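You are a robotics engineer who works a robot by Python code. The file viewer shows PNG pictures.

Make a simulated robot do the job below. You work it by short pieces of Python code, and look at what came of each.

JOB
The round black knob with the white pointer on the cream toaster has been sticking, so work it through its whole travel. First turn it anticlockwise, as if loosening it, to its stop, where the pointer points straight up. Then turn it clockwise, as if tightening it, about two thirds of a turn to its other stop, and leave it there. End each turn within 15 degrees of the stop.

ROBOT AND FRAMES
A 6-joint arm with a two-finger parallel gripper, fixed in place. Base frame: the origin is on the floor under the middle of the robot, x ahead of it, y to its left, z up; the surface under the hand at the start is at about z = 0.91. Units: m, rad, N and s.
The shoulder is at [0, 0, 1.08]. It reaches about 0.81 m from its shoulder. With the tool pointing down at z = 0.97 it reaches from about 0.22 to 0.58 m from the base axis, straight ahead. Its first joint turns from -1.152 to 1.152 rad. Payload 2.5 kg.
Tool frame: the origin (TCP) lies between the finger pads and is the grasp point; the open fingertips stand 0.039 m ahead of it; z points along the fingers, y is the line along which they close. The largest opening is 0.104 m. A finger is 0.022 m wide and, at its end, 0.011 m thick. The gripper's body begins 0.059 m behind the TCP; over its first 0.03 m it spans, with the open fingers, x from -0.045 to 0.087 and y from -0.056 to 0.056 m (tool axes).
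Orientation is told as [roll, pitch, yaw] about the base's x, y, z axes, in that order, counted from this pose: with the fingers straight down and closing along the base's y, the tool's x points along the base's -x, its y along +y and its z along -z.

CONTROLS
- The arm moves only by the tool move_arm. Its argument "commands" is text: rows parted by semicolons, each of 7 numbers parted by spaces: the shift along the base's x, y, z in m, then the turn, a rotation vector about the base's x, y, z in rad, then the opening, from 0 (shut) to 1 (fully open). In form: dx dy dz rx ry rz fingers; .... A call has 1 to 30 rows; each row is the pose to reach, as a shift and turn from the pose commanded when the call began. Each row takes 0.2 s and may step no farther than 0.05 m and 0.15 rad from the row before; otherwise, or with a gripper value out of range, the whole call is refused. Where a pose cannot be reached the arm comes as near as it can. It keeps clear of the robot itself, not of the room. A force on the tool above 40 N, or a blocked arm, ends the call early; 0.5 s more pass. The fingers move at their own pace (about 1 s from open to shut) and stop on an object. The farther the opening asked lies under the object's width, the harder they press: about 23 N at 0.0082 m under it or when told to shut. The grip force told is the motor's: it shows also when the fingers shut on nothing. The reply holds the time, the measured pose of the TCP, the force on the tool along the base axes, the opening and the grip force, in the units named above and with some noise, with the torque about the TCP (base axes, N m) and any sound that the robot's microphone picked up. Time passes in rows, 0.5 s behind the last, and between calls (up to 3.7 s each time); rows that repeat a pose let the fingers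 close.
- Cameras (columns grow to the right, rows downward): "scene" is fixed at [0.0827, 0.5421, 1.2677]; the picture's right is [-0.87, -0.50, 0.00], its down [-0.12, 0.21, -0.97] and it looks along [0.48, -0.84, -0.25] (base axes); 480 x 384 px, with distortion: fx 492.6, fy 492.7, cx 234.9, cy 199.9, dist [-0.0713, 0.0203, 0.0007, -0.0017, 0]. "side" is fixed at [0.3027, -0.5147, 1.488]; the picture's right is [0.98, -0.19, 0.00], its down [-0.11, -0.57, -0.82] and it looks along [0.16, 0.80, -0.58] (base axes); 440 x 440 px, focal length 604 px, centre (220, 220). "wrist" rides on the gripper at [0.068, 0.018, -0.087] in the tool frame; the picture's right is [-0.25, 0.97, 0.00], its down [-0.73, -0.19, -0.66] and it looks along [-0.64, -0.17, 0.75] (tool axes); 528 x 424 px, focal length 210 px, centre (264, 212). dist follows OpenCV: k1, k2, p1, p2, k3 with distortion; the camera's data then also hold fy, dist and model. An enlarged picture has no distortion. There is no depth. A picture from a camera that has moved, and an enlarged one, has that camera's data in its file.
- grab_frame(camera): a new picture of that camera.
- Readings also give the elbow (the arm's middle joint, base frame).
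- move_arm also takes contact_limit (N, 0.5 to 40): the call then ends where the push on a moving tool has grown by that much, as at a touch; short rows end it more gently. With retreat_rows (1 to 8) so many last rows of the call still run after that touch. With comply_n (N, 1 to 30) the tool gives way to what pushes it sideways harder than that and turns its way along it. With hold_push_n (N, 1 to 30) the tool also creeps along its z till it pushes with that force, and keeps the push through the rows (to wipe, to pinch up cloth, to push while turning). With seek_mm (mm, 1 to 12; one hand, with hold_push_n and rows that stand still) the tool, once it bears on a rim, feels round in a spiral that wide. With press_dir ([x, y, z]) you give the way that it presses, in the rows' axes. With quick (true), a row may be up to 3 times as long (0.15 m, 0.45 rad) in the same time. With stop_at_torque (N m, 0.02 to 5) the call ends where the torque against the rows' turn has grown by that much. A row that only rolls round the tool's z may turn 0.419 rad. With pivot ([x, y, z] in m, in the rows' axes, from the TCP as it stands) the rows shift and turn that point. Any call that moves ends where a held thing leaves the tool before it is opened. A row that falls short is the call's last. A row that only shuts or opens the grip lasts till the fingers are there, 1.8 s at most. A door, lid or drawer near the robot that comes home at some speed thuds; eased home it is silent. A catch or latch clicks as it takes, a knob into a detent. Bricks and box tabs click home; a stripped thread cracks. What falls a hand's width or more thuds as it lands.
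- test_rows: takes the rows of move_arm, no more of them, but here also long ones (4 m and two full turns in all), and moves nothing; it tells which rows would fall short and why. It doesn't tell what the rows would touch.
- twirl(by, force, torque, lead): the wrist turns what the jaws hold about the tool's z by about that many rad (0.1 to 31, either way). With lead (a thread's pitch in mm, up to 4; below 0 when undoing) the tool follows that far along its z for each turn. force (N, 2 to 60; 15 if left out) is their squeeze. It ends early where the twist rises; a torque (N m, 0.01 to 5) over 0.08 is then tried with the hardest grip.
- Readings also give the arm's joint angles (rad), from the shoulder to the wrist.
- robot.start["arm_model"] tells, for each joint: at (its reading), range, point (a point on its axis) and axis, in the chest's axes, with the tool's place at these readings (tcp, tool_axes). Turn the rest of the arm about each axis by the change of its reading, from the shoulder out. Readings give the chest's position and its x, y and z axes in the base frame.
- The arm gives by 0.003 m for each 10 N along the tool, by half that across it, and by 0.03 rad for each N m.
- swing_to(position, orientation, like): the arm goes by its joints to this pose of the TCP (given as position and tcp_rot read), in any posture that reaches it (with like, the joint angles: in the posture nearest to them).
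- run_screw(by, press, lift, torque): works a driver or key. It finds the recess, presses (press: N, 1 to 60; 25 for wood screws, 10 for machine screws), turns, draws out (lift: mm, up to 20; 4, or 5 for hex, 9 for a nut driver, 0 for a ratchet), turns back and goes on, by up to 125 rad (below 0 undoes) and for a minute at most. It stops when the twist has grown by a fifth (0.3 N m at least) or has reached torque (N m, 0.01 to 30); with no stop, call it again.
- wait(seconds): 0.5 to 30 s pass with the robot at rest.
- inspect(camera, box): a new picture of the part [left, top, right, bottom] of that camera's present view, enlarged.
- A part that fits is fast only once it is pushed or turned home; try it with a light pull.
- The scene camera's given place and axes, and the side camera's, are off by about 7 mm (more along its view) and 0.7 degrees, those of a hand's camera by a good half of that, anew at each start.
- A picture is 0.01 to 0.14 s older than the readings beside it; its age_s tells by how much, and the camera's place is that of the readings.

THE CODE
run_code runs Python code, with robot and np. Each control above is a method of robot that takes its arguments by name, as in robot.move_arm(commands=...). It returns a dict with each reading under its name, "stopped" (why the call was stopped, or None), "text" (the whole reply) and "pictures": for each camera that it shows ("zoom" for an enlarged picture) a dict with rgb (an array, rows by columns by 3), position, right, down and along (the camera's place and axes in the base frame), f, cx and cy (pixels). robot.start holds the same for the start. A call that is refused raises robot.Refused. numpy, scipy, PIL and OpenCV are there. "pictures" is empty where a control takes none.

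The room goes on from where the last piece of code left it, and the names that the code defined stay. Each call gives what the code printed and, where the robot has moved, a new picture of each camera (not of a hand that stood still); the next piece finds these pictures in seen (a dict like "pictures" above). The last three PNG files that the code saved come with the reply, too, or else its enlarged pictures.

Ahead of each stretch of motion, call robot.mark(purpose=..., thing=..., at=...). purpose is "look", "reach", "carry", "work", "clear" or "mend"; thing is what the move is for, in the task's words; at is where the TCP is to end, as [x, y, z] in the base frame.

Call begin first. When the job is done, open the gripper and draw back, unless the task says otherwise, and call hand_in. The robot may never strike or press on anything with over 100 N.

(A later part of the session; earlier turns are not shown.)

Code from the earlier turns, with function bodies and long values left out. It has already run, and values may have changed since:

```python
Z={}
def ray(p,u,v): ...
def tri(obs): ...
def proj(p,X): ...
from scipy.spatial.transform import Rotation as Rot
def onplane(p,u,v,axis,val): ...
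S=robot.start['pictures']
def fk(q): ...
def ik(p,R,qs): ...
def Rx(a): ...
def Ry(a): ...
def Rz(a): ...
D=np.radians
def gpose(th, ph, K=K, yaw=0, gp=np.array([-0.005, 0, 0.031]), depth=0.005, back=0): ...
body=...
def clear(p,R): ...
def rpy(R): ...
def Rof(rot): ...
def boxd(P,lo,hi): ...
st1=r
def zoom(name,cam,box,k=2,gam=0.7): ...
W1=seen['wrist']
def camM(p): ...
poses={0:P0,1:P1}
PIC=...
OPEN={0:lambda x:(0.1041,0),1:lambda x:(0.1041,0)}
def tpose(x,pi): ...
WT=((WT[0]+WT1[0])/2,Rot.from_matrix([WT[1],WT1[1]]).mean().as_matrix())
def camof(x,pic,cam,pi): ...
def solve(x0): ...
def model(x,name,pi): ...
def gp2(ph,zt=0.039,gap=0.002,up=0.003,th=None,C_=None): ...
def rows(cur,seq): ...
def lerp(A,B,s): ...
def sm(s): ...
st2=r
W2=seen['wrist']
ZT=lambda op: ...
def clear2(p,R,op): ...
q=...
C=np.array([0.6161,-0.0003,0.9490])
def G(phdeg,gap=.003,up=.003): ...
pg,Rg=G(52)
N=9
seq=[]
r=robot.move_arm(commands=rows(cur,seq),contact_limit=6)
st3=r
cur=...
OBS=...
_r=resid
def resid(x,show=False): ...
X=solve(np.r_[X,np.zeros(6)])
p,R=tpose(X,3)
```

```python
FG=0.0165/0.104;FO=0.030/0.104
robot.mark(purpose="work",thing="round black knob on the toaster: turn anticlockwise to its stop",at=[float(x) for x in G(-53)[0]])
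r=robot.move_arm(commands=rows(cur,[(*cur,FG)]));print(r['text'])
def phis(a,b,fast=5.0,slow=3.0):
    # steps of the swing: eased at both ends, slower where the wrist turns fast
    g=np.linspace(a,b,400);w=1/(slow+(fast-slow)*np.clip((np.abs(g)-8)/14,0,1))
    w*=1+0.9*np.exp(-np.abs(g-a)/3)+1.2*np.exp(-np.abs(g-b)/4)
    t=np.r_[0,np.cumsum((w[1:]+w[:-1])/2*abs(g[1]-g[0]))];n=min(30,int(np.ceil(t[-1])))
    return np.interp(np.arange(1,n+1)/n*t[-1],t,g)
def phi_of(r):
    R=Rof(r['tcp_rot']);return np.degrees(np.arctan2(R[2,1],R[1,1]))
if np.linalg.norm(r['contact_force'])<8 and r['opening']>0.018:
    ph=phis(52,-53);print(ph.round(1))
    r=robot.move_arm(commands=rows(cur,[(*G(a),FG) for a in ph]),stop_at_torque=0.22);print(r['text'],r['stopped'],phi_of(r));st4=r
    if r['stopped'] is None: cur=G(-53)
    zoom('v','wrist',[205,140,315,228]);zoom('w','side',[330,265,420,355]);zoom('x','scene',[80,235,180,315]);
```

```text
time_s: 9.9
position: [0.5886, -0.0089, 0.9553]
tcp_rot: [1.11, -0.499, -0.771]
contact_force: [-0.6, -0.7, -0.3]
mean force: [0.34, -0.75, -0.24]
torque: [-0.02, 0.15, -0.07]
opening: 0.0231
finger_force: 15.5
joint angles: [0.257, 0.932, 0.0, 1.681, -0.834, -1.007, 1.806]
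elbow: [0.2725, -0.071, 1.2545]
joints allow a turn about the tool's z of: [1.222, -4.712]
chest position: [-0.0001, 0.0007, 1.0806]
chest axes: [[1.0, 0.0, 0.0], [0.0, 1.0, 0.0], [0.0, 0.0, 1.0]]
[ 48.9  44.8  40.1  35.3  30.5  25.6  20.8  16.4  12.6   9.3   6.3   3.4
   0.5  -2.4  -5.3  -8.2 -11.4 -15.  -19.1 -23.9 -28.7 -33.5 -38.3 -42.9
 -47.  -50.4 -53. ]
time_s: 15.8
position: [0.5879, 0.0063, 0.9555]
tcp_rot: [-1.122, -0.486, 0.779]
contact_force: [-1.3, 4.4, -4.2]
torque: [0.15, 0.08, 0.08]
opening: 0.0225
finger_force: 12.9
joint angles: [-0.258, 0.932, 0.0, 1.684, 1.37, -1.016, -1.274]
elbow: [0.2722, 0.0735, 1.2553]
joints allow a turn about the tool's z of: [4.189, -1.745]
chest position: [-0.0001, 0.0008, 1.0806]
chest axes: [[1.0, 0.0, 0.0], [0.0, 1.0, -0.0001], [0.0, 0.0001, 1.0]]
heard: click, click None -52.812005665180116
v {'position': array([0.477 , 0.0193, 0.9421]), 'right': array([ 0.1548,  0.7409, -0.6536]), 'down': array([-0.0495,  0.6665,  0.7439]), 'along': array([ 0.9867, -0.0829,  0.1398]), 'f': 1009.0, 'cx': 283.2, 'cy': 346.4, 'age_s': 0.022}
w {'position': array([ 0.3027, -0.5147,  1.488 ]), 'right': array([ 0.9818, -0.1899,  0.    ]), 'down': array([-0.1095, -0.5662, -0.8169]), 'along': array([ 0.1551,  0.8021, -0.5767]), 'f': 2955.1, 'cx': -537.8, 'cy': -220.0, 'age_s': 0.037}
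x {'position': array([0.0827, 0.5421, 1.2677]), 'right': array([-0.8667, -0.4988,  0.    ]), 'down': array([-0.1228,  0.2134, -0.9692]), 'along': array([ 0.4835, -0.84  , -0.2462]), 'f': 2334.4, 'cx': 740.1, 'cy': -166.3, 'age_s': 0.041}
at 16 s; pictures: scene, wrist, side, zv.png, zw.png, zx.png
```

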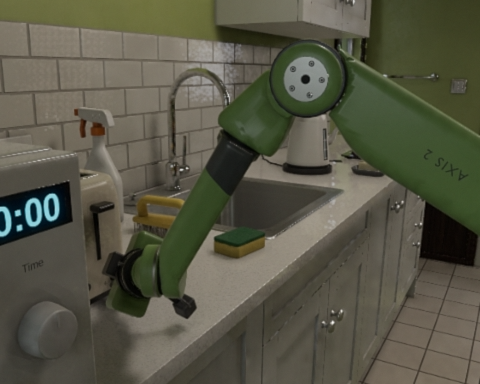

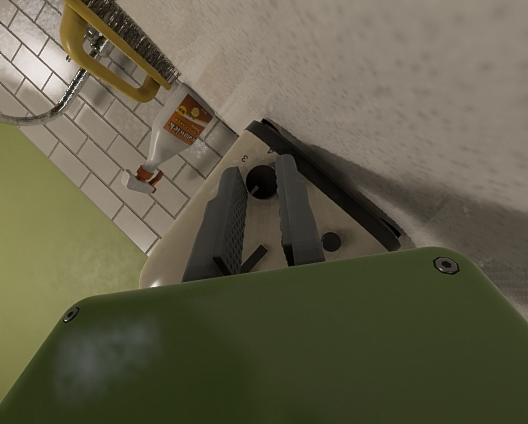

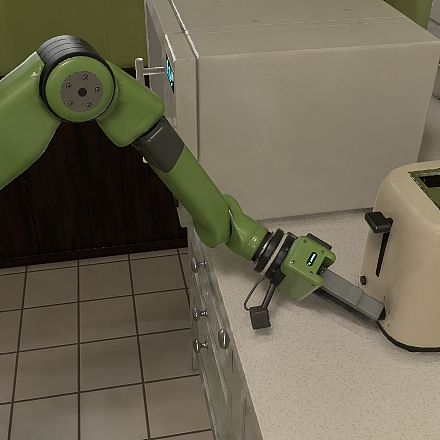

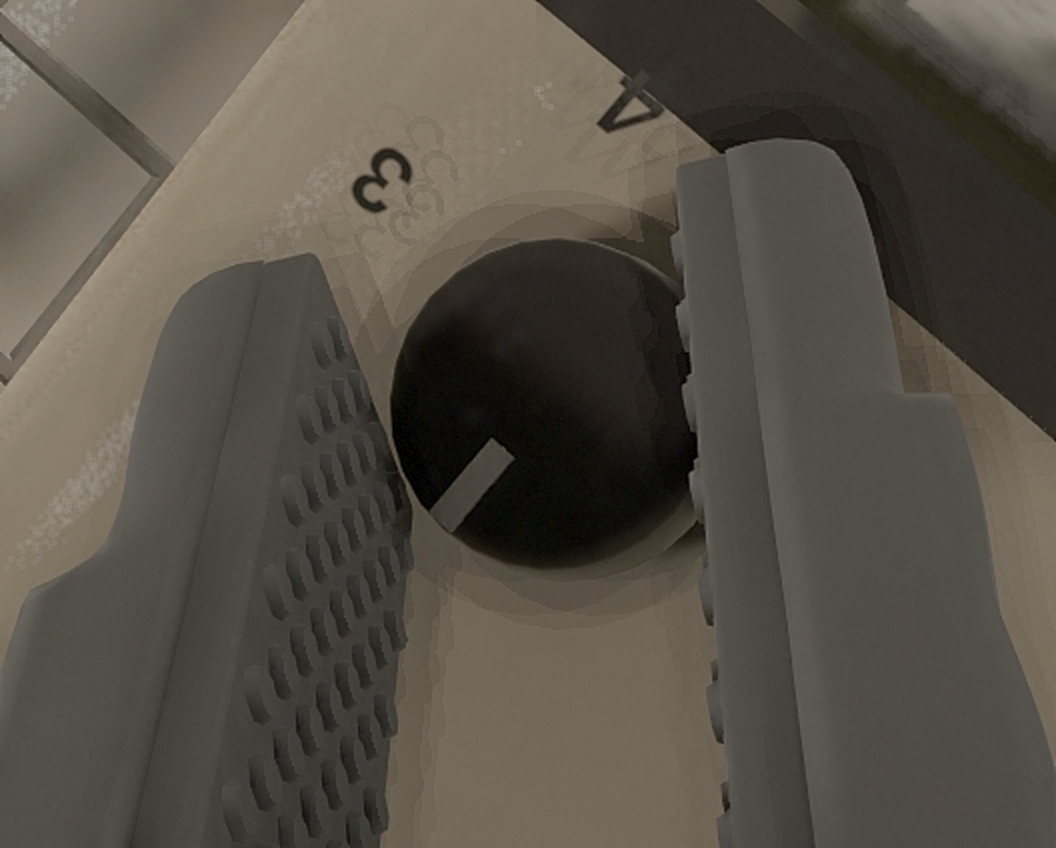

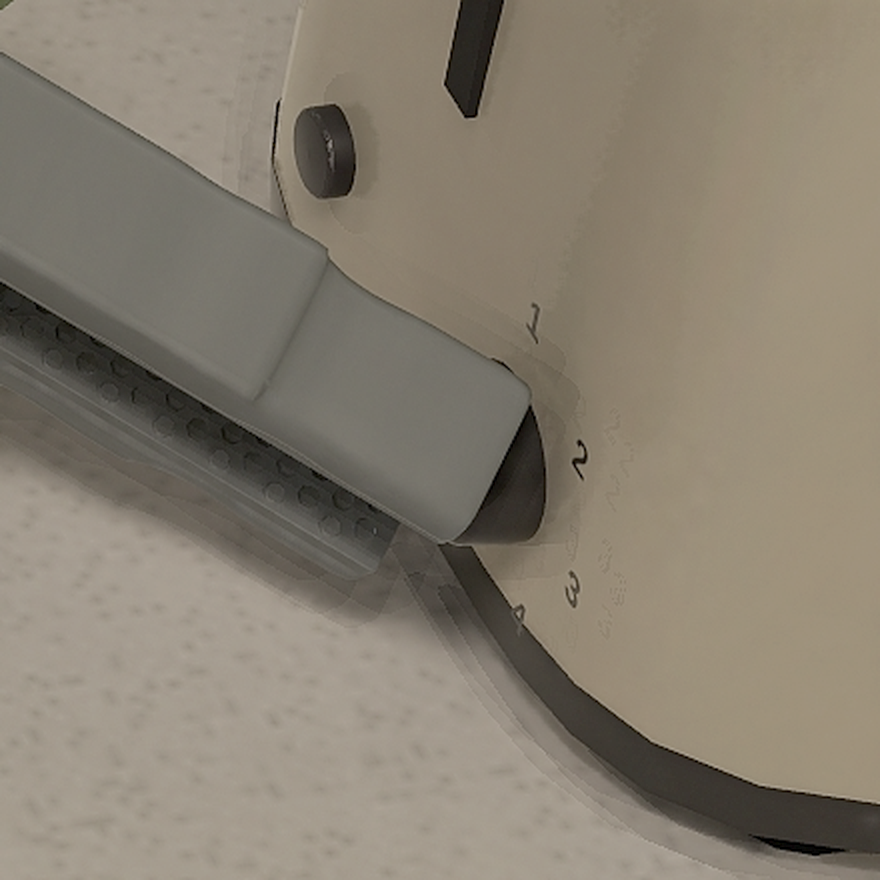

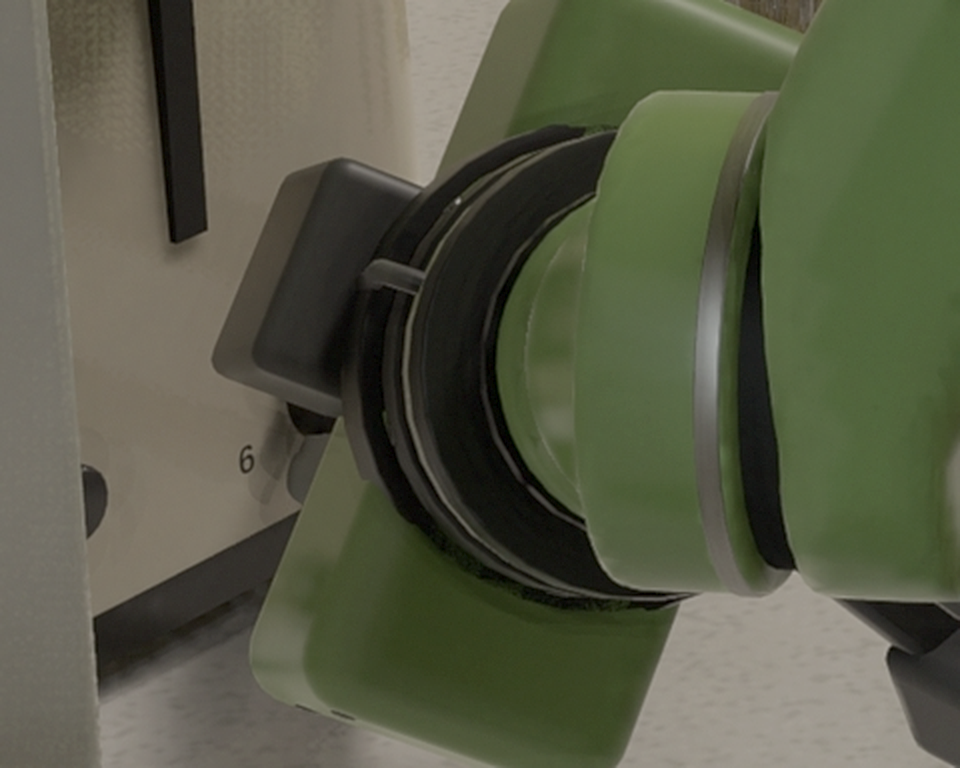

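```python
def wcam(z):
    # corrected wrist camera for a picture, from the camera's own given place
    R=camM(z)@WT[1].T;p=z['position']-R@WT[0];e=X[12:18]
    M=R@Rot.from_rotvec(e[3:]).as_matrix()@WT[1]
    o=dict(z);o.update(position=p+R@(WT[0]+e[:3]),right=M[:,0],down=M[:,1],along=M[:,2]);return o
def ang(z,inner,outer,centre=None):
    w=wcam(z);A=onplane(w,inner[0]/2,inner[1]/2,0,.6048);B=onplane(w,outer[0]/2,outer[1]/2,0,.6048);d=B-A
    out=[np.degrees(np.arctan2(-d[1],d[2]))]
    if centre: Cc=onplane(w,centre[0]/2,centre[1]/2,0,.6056);d=B-Cc;out+=[np.degrees(np.arctan2(-d[1],d[2])),Cc]
    return out
print('before',ang(Z['s'],(488,469),(431,548),(535,420)))
print('now',ang(Z['v'],(504,448),(439,523),(553,403)))
w=wcam(Z['v']);print('3',onplane(w,382/2,180/2,0,.6157),model(X,'d3',0),'4',onplane(w,631/2,104/2,0,.6157),model(X,'d4',0))
```

```text
before [np.float64(99.85025041971424), np.float64(102.34120775045321), array([0.6056, 0.0003, 0.9511])]
now [np.float64(0.41353935809961295), np.float64(2.2748355996988674), array([ 0.6056, -0.0002,  0.9462])]
3 [ 0.6157 -0.0222  0.9427] [ 0.6156 -0.0218  0.9448] 4 [ 0.6157 -0.0118  0.9272] [ 0.6156 -0.011   0.9295]
at 16 s; pictures: none, as the robot has not moved
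```

```python
C=np.array([0.6161,-0.0005,0.9488])
robot.mark(purpose="work",thing="round black knob on the toaster: turn clockwise to its other stop",at=[float(x) for x in G(50)[0]])
ph=phis(-53,50)
r=robot.move_arm(commands=rows(cur,[(*G(a),FG) for a in ph]),stop_at_torque=0.35);print(r['text'],r['stopped'],phi_of(r));st5=r
if r['stopped'] is None: cur=G(50)
zoom('v2','wrist',[205,140,315,228]);zoom('w2','side',[330,265,420,355]);
```

```text
time_s: 21.3
position: [0.5869, -0.0089, 0.9554]
tcp_rot: [1.084, -0.52, -0.757]
contact_force: [0.7, -2.5, -2.1]
torque: [-0.08, 0.05, -0.06]
opening: 0.0225
finger_force: 12.8
joint angles: [0.253, 0.918, 0.0, 1.691, -0.84, -0.976, 1.773]
elbow: [0.2709, -0.0703, 1.2605]
joints allow a turn about the tool's z of: [1.222, -4.712]
chest position: [-0.0001, 0.0006, 1.0806]
chest axes: [[1.0, 0.0, 0.0], [0.0, 1.0, 0.0001], [0.0, -0.0001, 1.0]]
heard: click, click None 50.08627440051545
v2 {'position': array([0.4777, 0.0008, 0.9703]), 'right': array([0.1621, 0.4719, 0.8666]), 'down': array([-0.0506, -0.8732,  0.4849]), 'along': array([ 0.9855, -0.1225, -0.1176]), 'f': 1009.0, 'cx': 283.2, 'cy': 346.4, 'age_s': 0.038}
w2 {'position': array([ 0.3027, -0.5147,  1.488 ]), 'right': array([ 0.9818, -0.1899,  0.    ]), 'down': array([-0.1095, -0.5662, -0.8169]), 'along': array([ 0.1551,  0.8021, -0.5767]), 'f': 2955.1, 'cx': -537.8, 'cy': -220.0, 'age_s': 0.019}
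at 21 s; pictures: scene, wrist, side, zv2.png, zw2.png
```

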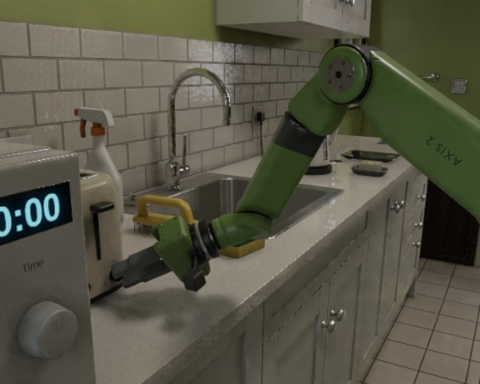

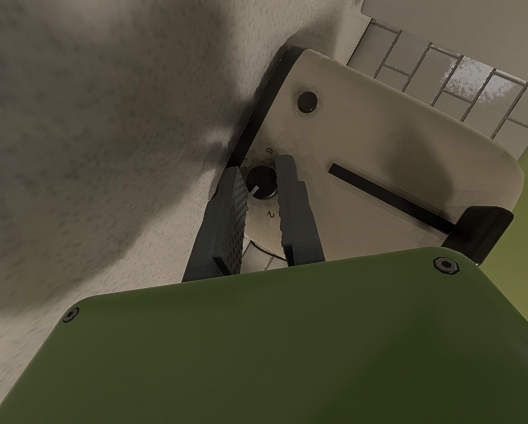

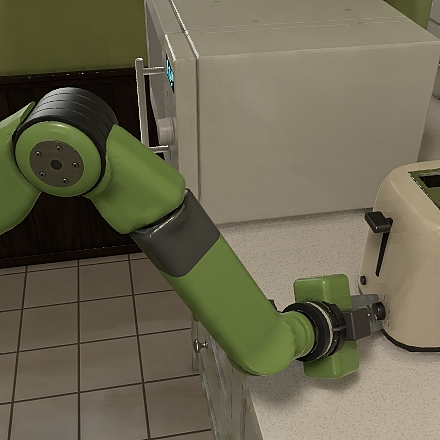

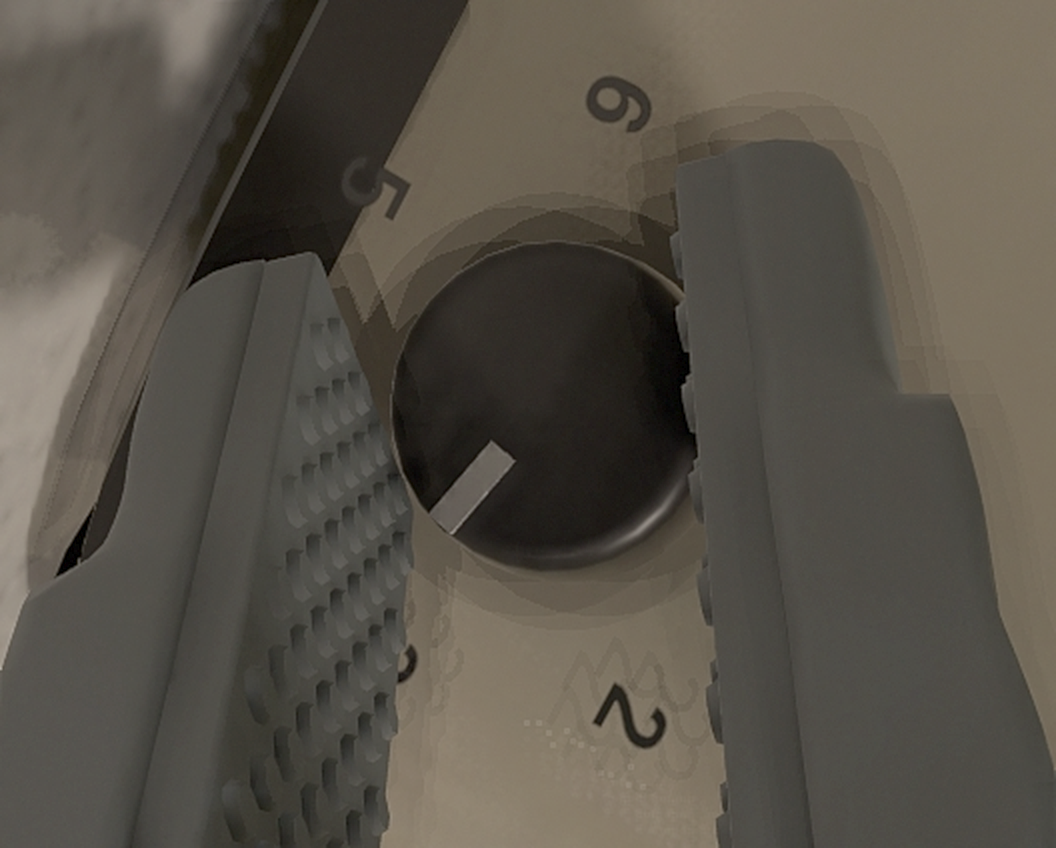

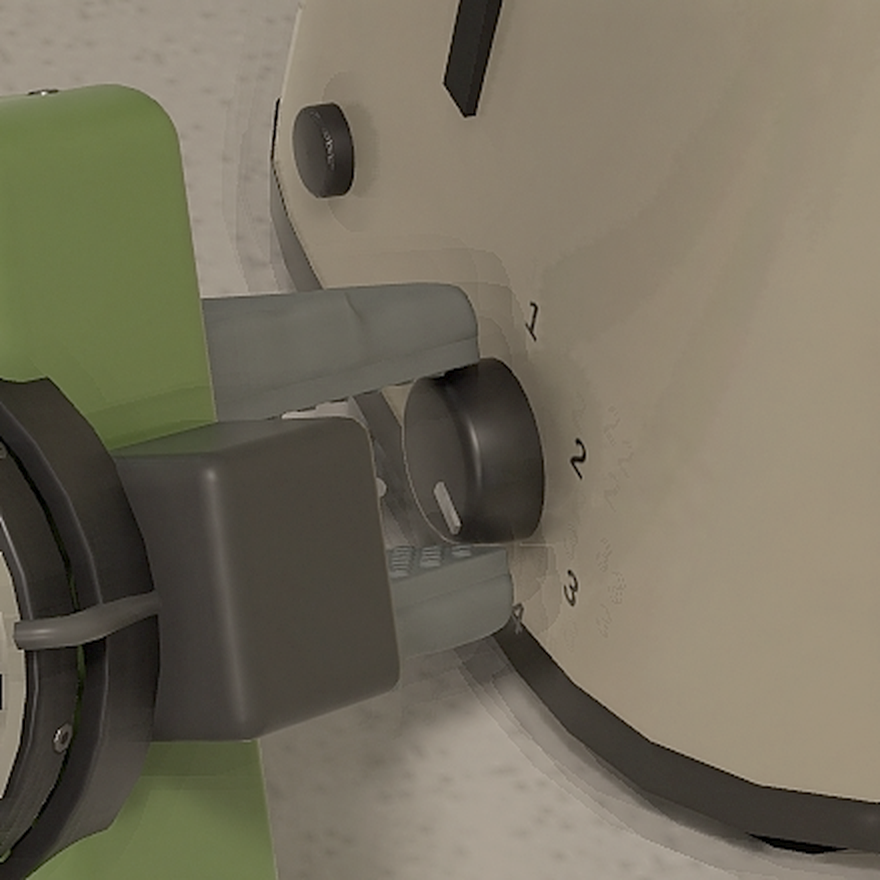

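```python
print('ptr',ang(Z['v2'],(504,451),(441,524),(553,406)))
C=np.array([0.6162,-0.0007,0.9486]);FO=0.032/0.104
def regrip(a,b):
    global cur
    ph=phis(a,b,fast=7,slow=4)
    seq=[(*cur,FO)]+[(*G(x,gap=.003+.001*min(1,abs(x-a)/8,abs(x-b)/8)),FO) for x in ph]
    r=robot.move_arm(commands=rows(cur,seq));print(r['text'],r['stopped'],phi_of(r))
    if r['stopped'] is None: cur=G(b)
    return r
robot.mark(purpose="reach",thing="round black knob on the toaster: new grip for the next clockwise stroke",at=[float(x) for x in G(-48)[0]])
r=regrip(50,-48)
zoom('v3','wrist',[205,140,315,228])
if r['stopped'] is None and np.linalg.norm(r['contact_force'])<2.5 and 'click' not in r['text']:
    robot.mark(purpose="work",thing="round black knob on the toaster: turn clockwise to its other stop",at=[float(x) for x in G(50)[0]])
    ph=phis(-48,50)
    r=robot.move_arm(commands=rows(cur,[(*cur,FG)]+[(*G(a),FG) for a in ph]),stop_at_torque=0.35);print(r['text'],r['stopped'],phi_of(r));st6=r
    if r['stopped'] is None: cur=G(50)
    zoom('v4','wrist',[205,140,315,228]);zoom('w4','side',[330,265,420,355]);
```

```text
ptr [np.float64(103.17976495825513), np.float64(105.1047748784709), array([0.6056, 0.0003, 0.9498])]
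time_s: 26.5
position: [0.5872, 0.0062, 0.9567]
tcp_rot: [-1.053, -0.547, 0.745]
contact_force: [-0.5, 0.6, -0.3]
torque: [0.02, 0.02, 0.03]
opening: 0.0321
finger_force: 0.0
joint angles: [-0.239, 0.904, 0.0, 1.702, 1.328, -0.939, -1.23]
elbow: [0.2683, 0.0654, 1.2638]
joints allow a turn about the tool's z of: [4.189, -1.745]
chest position: [-0.0001, 0.0007, 1.0806]
chest axes: [[1.0, 0.0, 0.0], [0.0, 1.0, 0.0], [0.0, 0.0, 1.0]] None -47.913361225289556
v3 {'position': array([0.4766, 0.0185, 0.943 ]), 'right': array([ 0.156 ,  0.7945, -0.5868]), 'down': array([-0.0527,  0.5999,  0.7983]), 'along': array([ 0.9864, -0.0936,  0.1355]), 'f': 1009.0, 'cx': 283.2, 'cy': 346.4, 'age_s': 0.019}
time_s: 32.6
position: [0.5861, -0.0086, 0.9549]
tcp_rot: [1.087, -0.52, -0.755]
contact_force: [-2.0, -0.7, 1.1]
torque: [-0.01, 0.01, 0.06]
opening: 0.023
finger_force: 13.6
joint angles: [0.253, 0.92, 0.0, 1.691, -0.838, -0.983, 1.772]
elbow: [0.2699, -0.0707, 1.2541]
joints allow a turn about the tool's z of: [1.222, -4.712]
chest position: [-0.0001, 0.0007, 1.0806]
chest axes: [[1.0, 0.0, 0.0], [0.0, 1.0, 0.0], [0.0, 0.0, 1.0]]
heard: click, click None 50.19478653314597
v4 {'position': array([ 0.4775, -0.0005,  0.9694]), 'right': array([0.158 , 0.4702, 0.8683]), 'down': array([-0.0495, -0.8744,  0.4826]), 'along': array([ 0.9862, -0.1192, -0.1149]), 'f': 1009.0, 'cx': 283.2, 'cy': 346.4, 'age_s': 0.037}
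w4 {'position': array([ 0.3027, -0.5147,  1.488 ]), 'right': array([ 0.9818, -0.1899,  0.    ]), 'down': array([-0.1095, -0.5662, -0.8169]), 'along': array([ 0.1551,  0.8021, -0.5767]), 'f': 2955.1, 'cx': -537.8, 'cy': -220.0, 'age_s': 0.019}
at 33 s; pictures: scene, wrist, side, zv3.png, zv4.png, zw4.png
```

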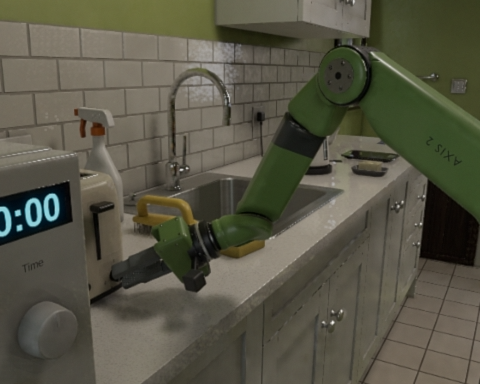

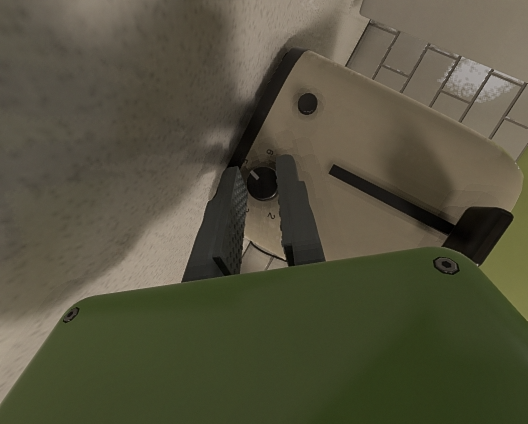

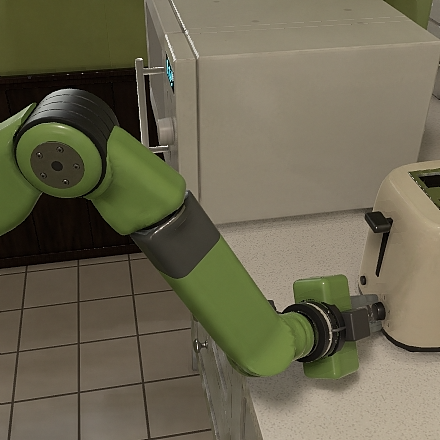

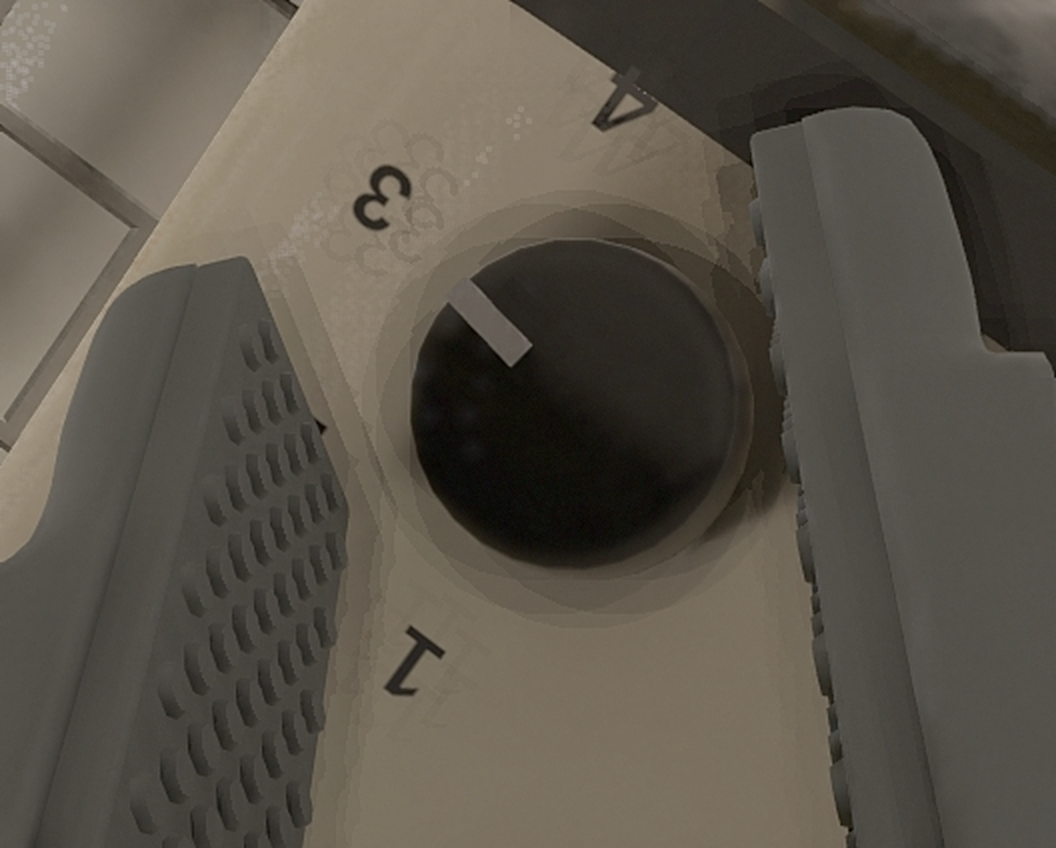

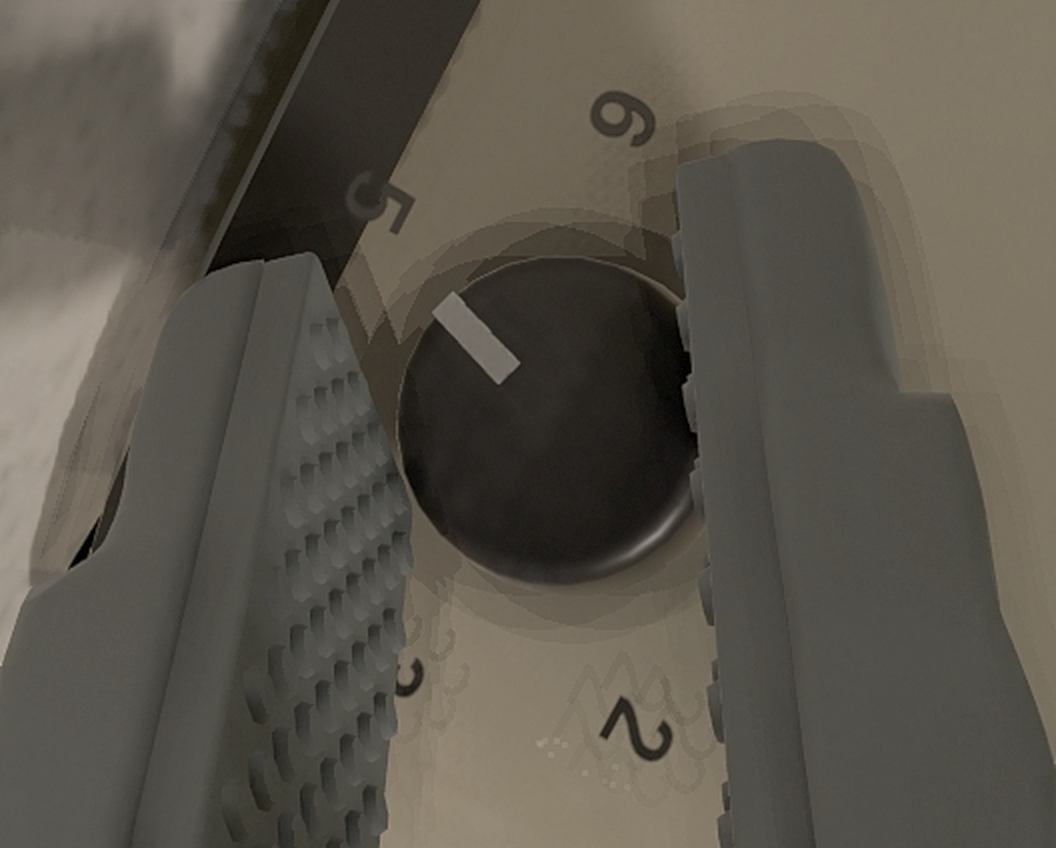

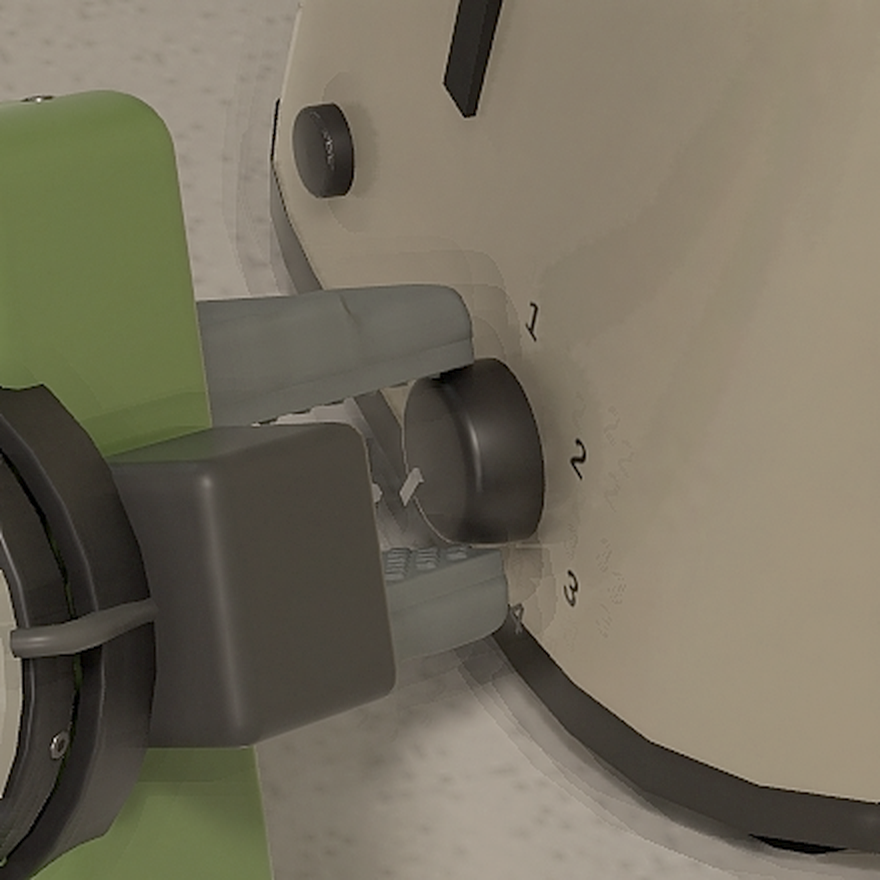

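```python
print('ptr',ang(Z['v4'],(510,374),(442,301),(558,421)))
robot.mark(purpose="reach",thing="round black knob on the toaster: new grip for the last clockwise stroke",at=[float(x) for x in G(-5)[0]])
r=regrip(50,-5)
if r['stopped'] is None and np.linalg.norm(r['contact_force'])<2.5 and 'click' not in r['text']:
    robot.mark(purpose="work",thing="round black knob on the toaster: turn clockwise to its other stop",at=[float(x) for x in G(50)[0]])
    ph=np.r_[phis(-5,44)[:-2],42,44,46,48,50];print(ph.round(1))
    ph=np.array([a for k,a in enumerate(ph) if k==0 or a>ph[:k].max()+0.5])
    r=robot.move_arm(commands=rows(cur,[(*cur,FG)]+[(*G(a),FG) for a in ph]),stop_at_torque=0.18);print(r['text'],r['stopped'],phi_of(r));st7=r
    if r['stopped'] is None: cur=G(50)
    zoom('v5','wrist',[205,140,315,228]);zoom('w5','side',[330,265,420,355]);
```

```text
ptr [np.float64(-161.58764925589657), np.float64(-162.39942759310927), array([ 0.6056, -0.0013,  0.95  ])]
time_s: 35.9
position: [0.5879, 0.0003, 0.9585]
tcp_rot: [-0.138, -0.885, 0.103]
contact_force: [0.5, -0.2, -0.4]
torque: [0.0, 0.01, 0.0]
opening: 0.0324
finger_force: 0.0
joint angles: [-0.028, 0.777, 0.0, 1.763, 0.354, -0.347, -0.216]
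elbow: [0.2507, 0.007, 1.2966]
joints allow a turn about the tool's z of: [3.142, -2.793]
chest position: [-0.0001, 0.0007, 1.0806]
chest axes: [[1.0, 0.0, 0.0], [0.0, 1.0, 0.0], [0.0, 0.0, 1.0]] None -4.997803000399028
[-3.3 -1.3  1.1  3.8  6.5  9.4 12.6 16.3 20.5 25.1 29.8 34.2 38.2 42.
 44.  46.  48.  50. ]
time_s: 40.5
position: [0.5879, -0.01, 0.9551]
tcp_rot: [1.083, -0.527, -0.76]
contact_force: [-1.3, -3.5, -0.4]
torque: [-0.13, 0.01, -0.02]
opening: 0.0231
finger_force: 15.9
joint angles: [0.25, 0.918, 0.0, 1.693, -0.829, -0.974, 1.759]
elbow: [0.2695, -0.0696, 1.2611]
joints allow a turn about the tool's z of: [1.222, -4.712]
chest position: [-0.0001, 0.0006, 1.0806]
chest axes: [[1.0, 0.0, 0.0], [0.0, 1.0, 0.0001], [0.0, -0.0001, 1.0]]
heard: click None 49.77484389912559
v5 {'position': array([0.4779, 0.001 , 0.9687]), 'right': array([0.1593, 0.4734, 0.8663]), 'down': array([-0.0542, -0.8719,  0.4865]), 'along': array([ 0.9857, -0.1245, -0.1132]), 'f': 1009.0, 'cx': 283.2, 'cy': 346.4, 'age_s': 0.043}
w5 {'position': array([ 0.3027, -0.5147,  1.488 ]), 'right': array([ 0.9818, -0.1899,  0.    ]), 'down': array([-0.1095, -0.5662, -0.8169]), 'along': array([ 0.1551,  0.8021, -0.5767]), 'f': 2955.1, 'cx': -537.8, 'cy': -220.0, 'age_s': 0.025}
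at 40 s; pictures: scene, wrist, side, zv5.png, zw5.png
```

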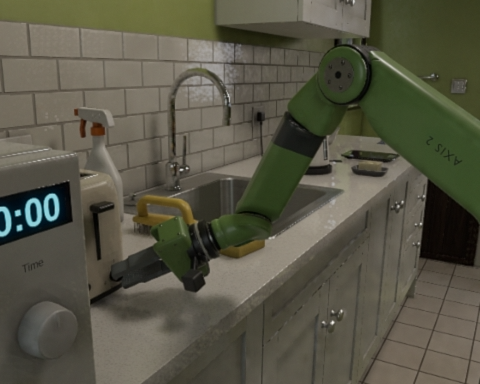

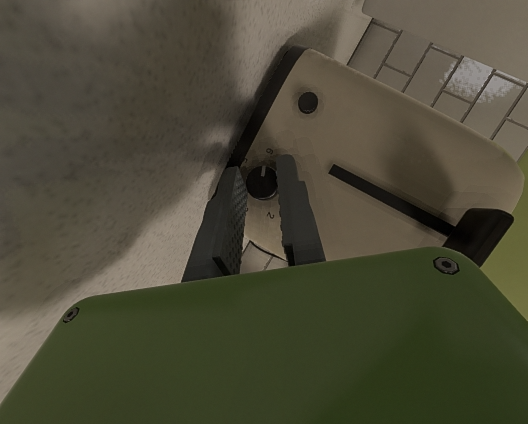

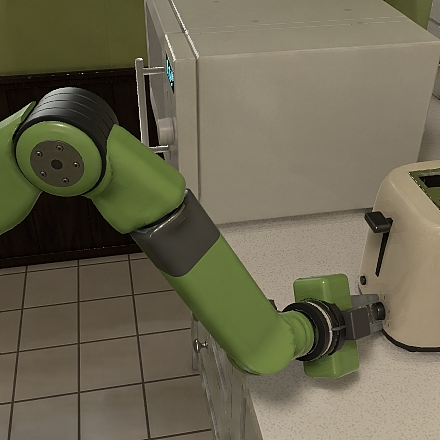

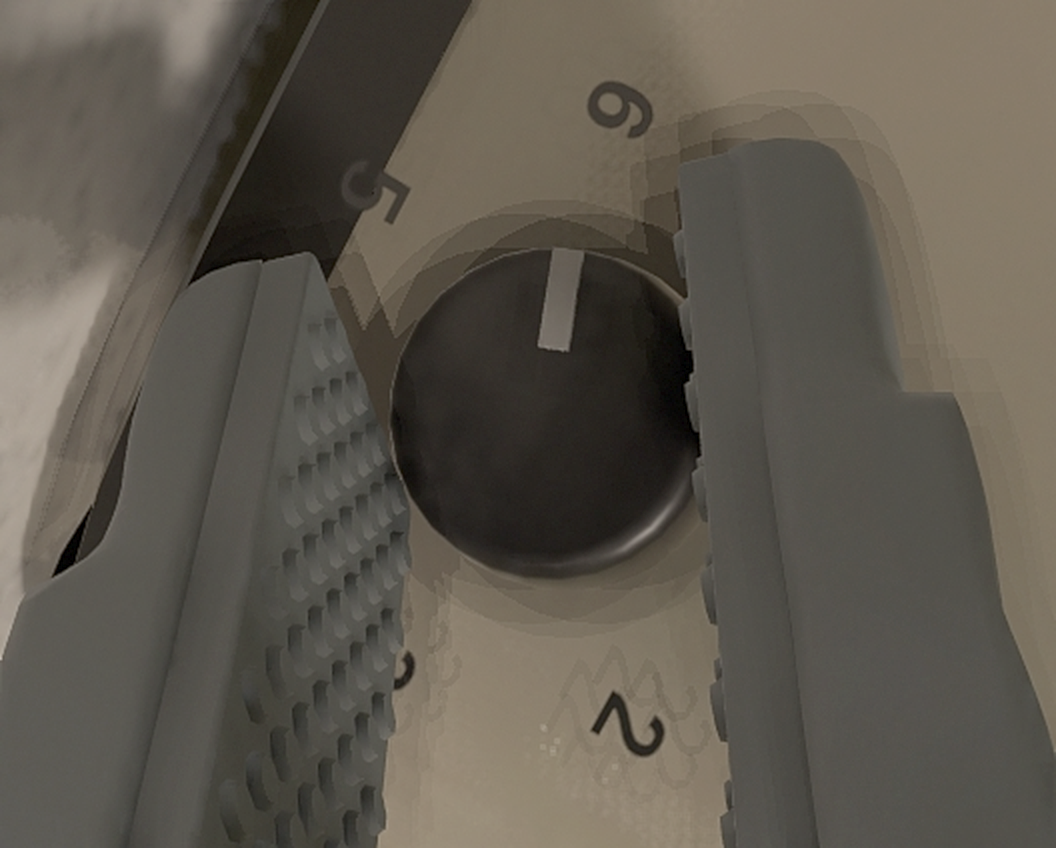

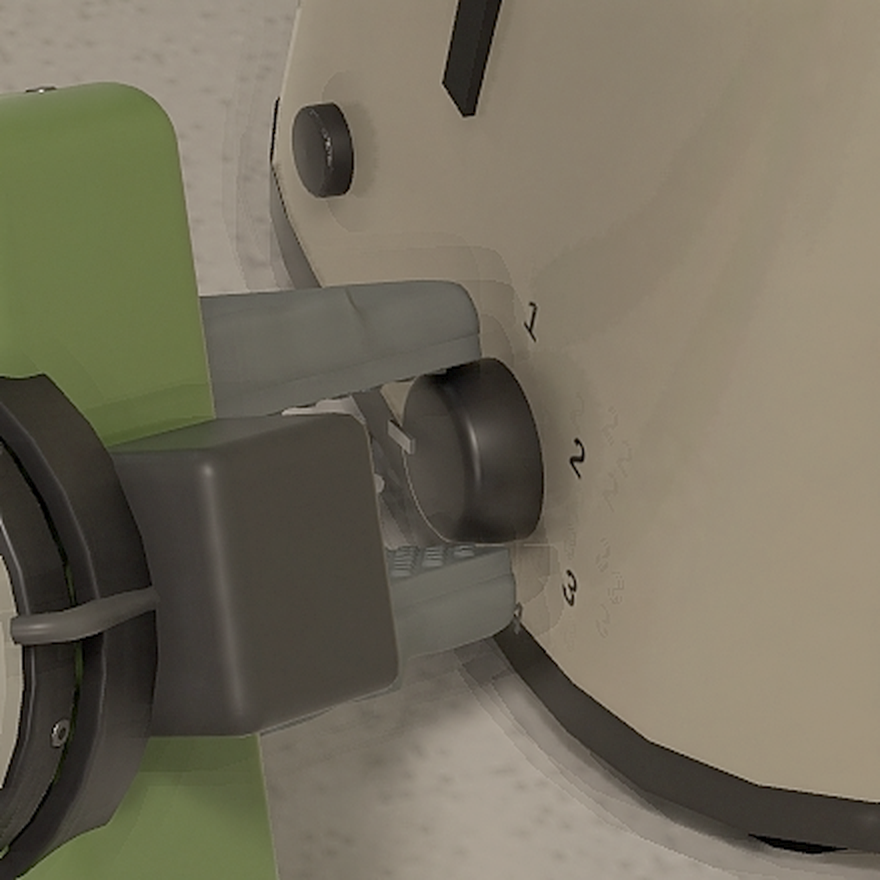

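```python
a5=ang(Z['v5'],(553,350),(568,249),(551,413));print(a5[0]%360,a5[1]%360,'hand turned',phi_of(st7)+5,'knob before ~199')
```

```text
249.9831018388635 248.1389104369485 hand turned 54.77484389912559 knob before ~199
at 40 s; pictures: none, as the robot has not moved
```

```python
pe,Re=G(25,gap=0.125);pe=pe+np.array([0,0,0.075])
robot.mark(purpose="clear",thing="round black knob on the toaster",at=[float(x) for x in pe])
N=12;seq=[(*cur,FO)]
for k in range(1,N+1):
    s=sm(k/N);u=sm(np.clip((k-2.5)/(N-2.5),0,1))
    p,R=G(50-25*u,gap=0.003+0.122*s);seq.append((p+np.array([0,0,0.075*u]),R,FO if k<7 else 1.0))
for p,R,f in seq: print(p,clear2(p,R,f*.104))
print(robot.test_rows(commands=rows(cur,seq))['text'])
r=robot.move_arm(commands=rows(cur,seq));print(r['text'],r['stopped']);cur=(pe,Re)
zoom('y1','wrist',[205,80,325,176]);zoom('y2','side',[320,150,440,370]);zoom('y3','scene',[70,230,150,310]);
```

```text
[ 0.5878 -0.0084  0.9551] [0.014  0.0471 0.0083 0.615  0.5679]
[ 0.5854 -0.0084  0.9551] [0.014  0.0471 0.0083 0.6126 0.5655]
[ 0.5788 -0.0084  0.9551] [0.014  0.0471 0.0083 0.6059 0.5589]
[ 0.5687 -0.0084  0.9557] [0.0148 0.0477 0.009  0.5959 0.5489]
[ 0.5562 -0.0082  0.9603] [0.0208 0.0519 0.0136 0.5833 0.5363]
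[ 0.5419 -0.0079  0.9685] [0.0313 0.0595 0.0217 0.5691 0.522 ]
[ 0.5268 -0.0075  0.9791] [0.045  0.0692 0.0325 0.554  0.5069]
[ 0.5117 -0.007   0.991 ] [0.0606 0.0802 0.0156 0.5494 0.4918]
[ 0.4974 -0.0064  1.0032] [0.0766 0.0914 0.0299 0.5351 0.4776]
[ 0.4849 -0.0059  1.0145] [0.0916 0.1019 0.0435 0.5225 0.465 ]
[ 0.4748 -0.0054  1.0239] [0.1041 0.1106 0.0549 0.5125 0.455 ]
[ 0.4682 -0.0051  1.0303] [0.1126 0.1165 0.0628 0.5059 0.4483]
[ 0.4658 -0.005   1.0327] [0.1158 0.1187 0.0658 0.5035 0.4459]
every row is in reach
time_s: 43.9
position: [0.4659, -0.004, 1.0319]
tcp_rot: [0.633, -0.779, -0.481]
contact_force: [-0.2, -0.1, 0.4]
torque: [-0.01, 0.03, 0.03]
opening: 0.1035
finger_force: 0.0
joint angles: [0.194, 0.4, 0.0, 2.229, -0.716, -0.646, 1.189]
elbow: [0.1458, -0.0341, 1.3751]
joints allow a turn about the tool's z of: [1.745, -4.189]
chest position: [-0.0001, 0.0007, 1.0806]
chest axes: [[1.0, 0.0, 0.0], [0.0, 1.0, 0.0], [0.0, 0.0, 1.0]] None
y1 {'position': array([0.3567, 0.0107, 1.0422]), 'right': array([0.1623, 0.7945, 0.5852]), 'down': array([-0.0508, -0.5856,  0.809 ]), 'along': array([ 0.9854, -0.161 , -0.0547]), 'f': 924.9, 'cx': 259.6, 'cy': 581.6, 'age_s': 0.036}
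y2 {'position': array([ 0.3027, -0.5147,  1.488 ]), 'right': array([ 0.9818, -0.1899,  0.    ]), 'down': array([-0.1095, -0.5662, -0.8169]), 'along': array([ 0.1551,  0.8021, -0.5767]), 'f': 1208.9, 'cx': 0.0, 'cy': 140.0, 'age_s': 0.018}
y3 {'position': array([0.0827, 0.5421, 1.2677]), 'right': array([-0.8667, -0.4988,  0.    ]), 'down': array([-0.1228,  0.2134, -0.9692]), 'along': array([ 0.4835, -0.84  , -0.2462]), 'f': 2337.4, 'cx': 836.5, 'cy': -143.2, 'age_s': 0.022}
at 44 s; pictures: scene, wrist, side, zy1.png, zy2.png, zy3.png
```

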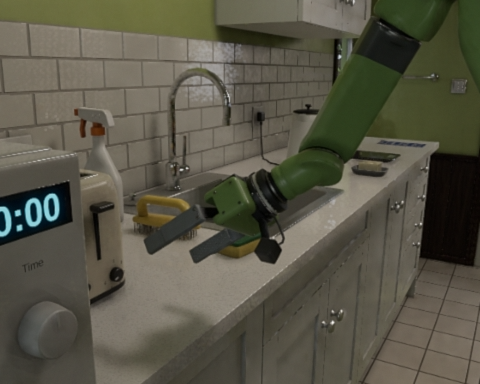

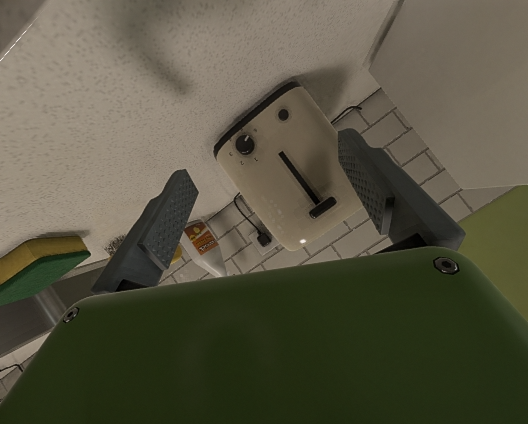

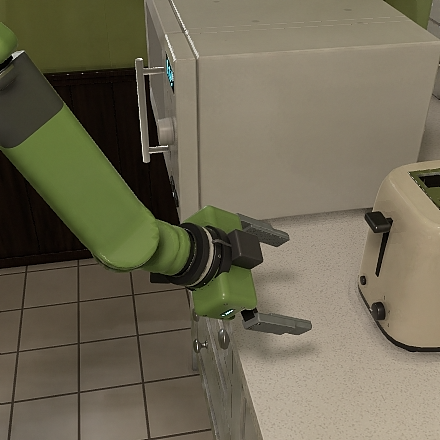

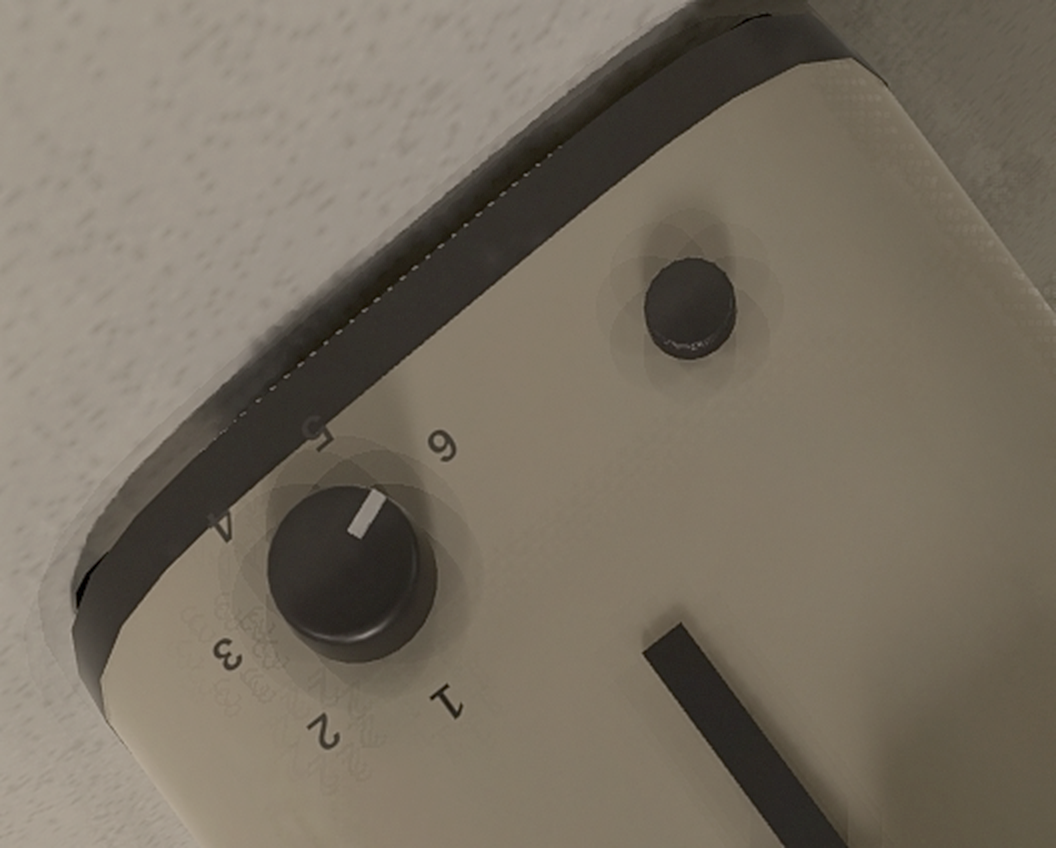

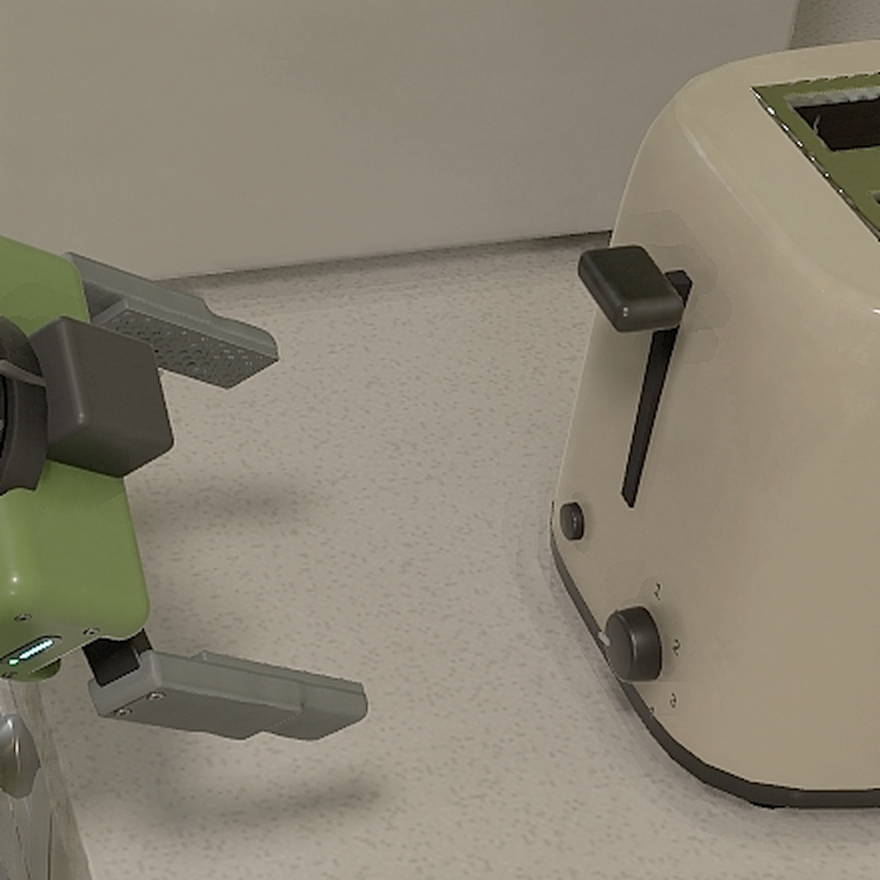

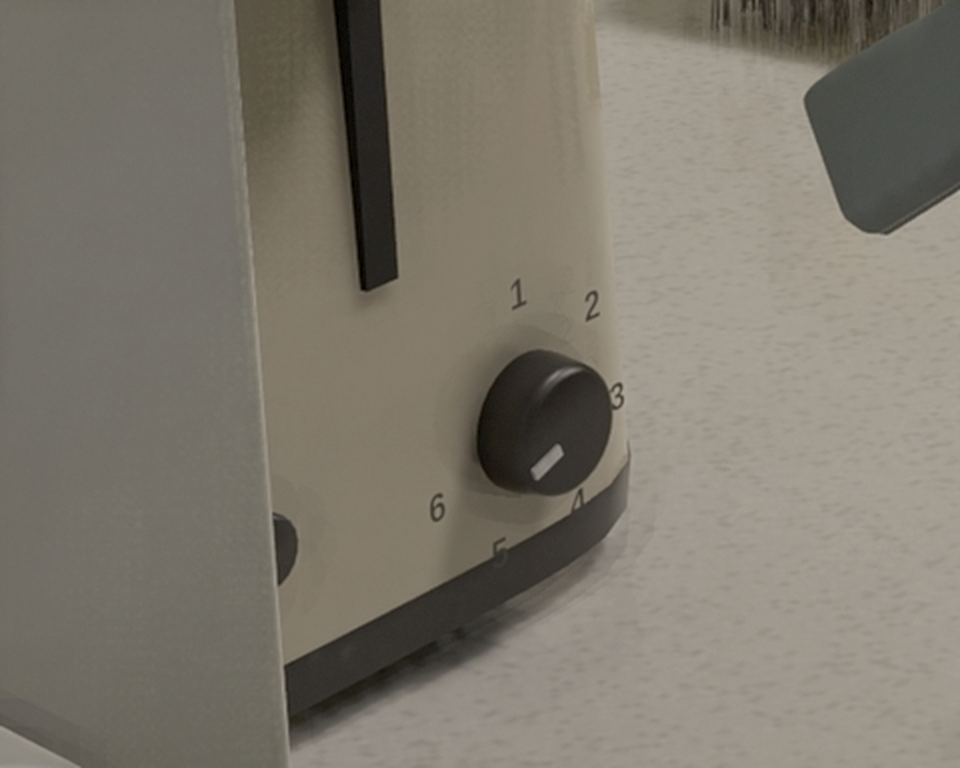

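```python
a6=ang(Z['y1'],(354,536),(380,492),(344,564));print(a6[0]%360,a6[1]%360,a6[2])
```

```text
248.94171115499566 246.2126335453379 [0.6056 0.0011 0.9511]
at 44 s; pictures: none, as the robot has not moved
```

Request:
hand_in()

```text
Handed in.
```

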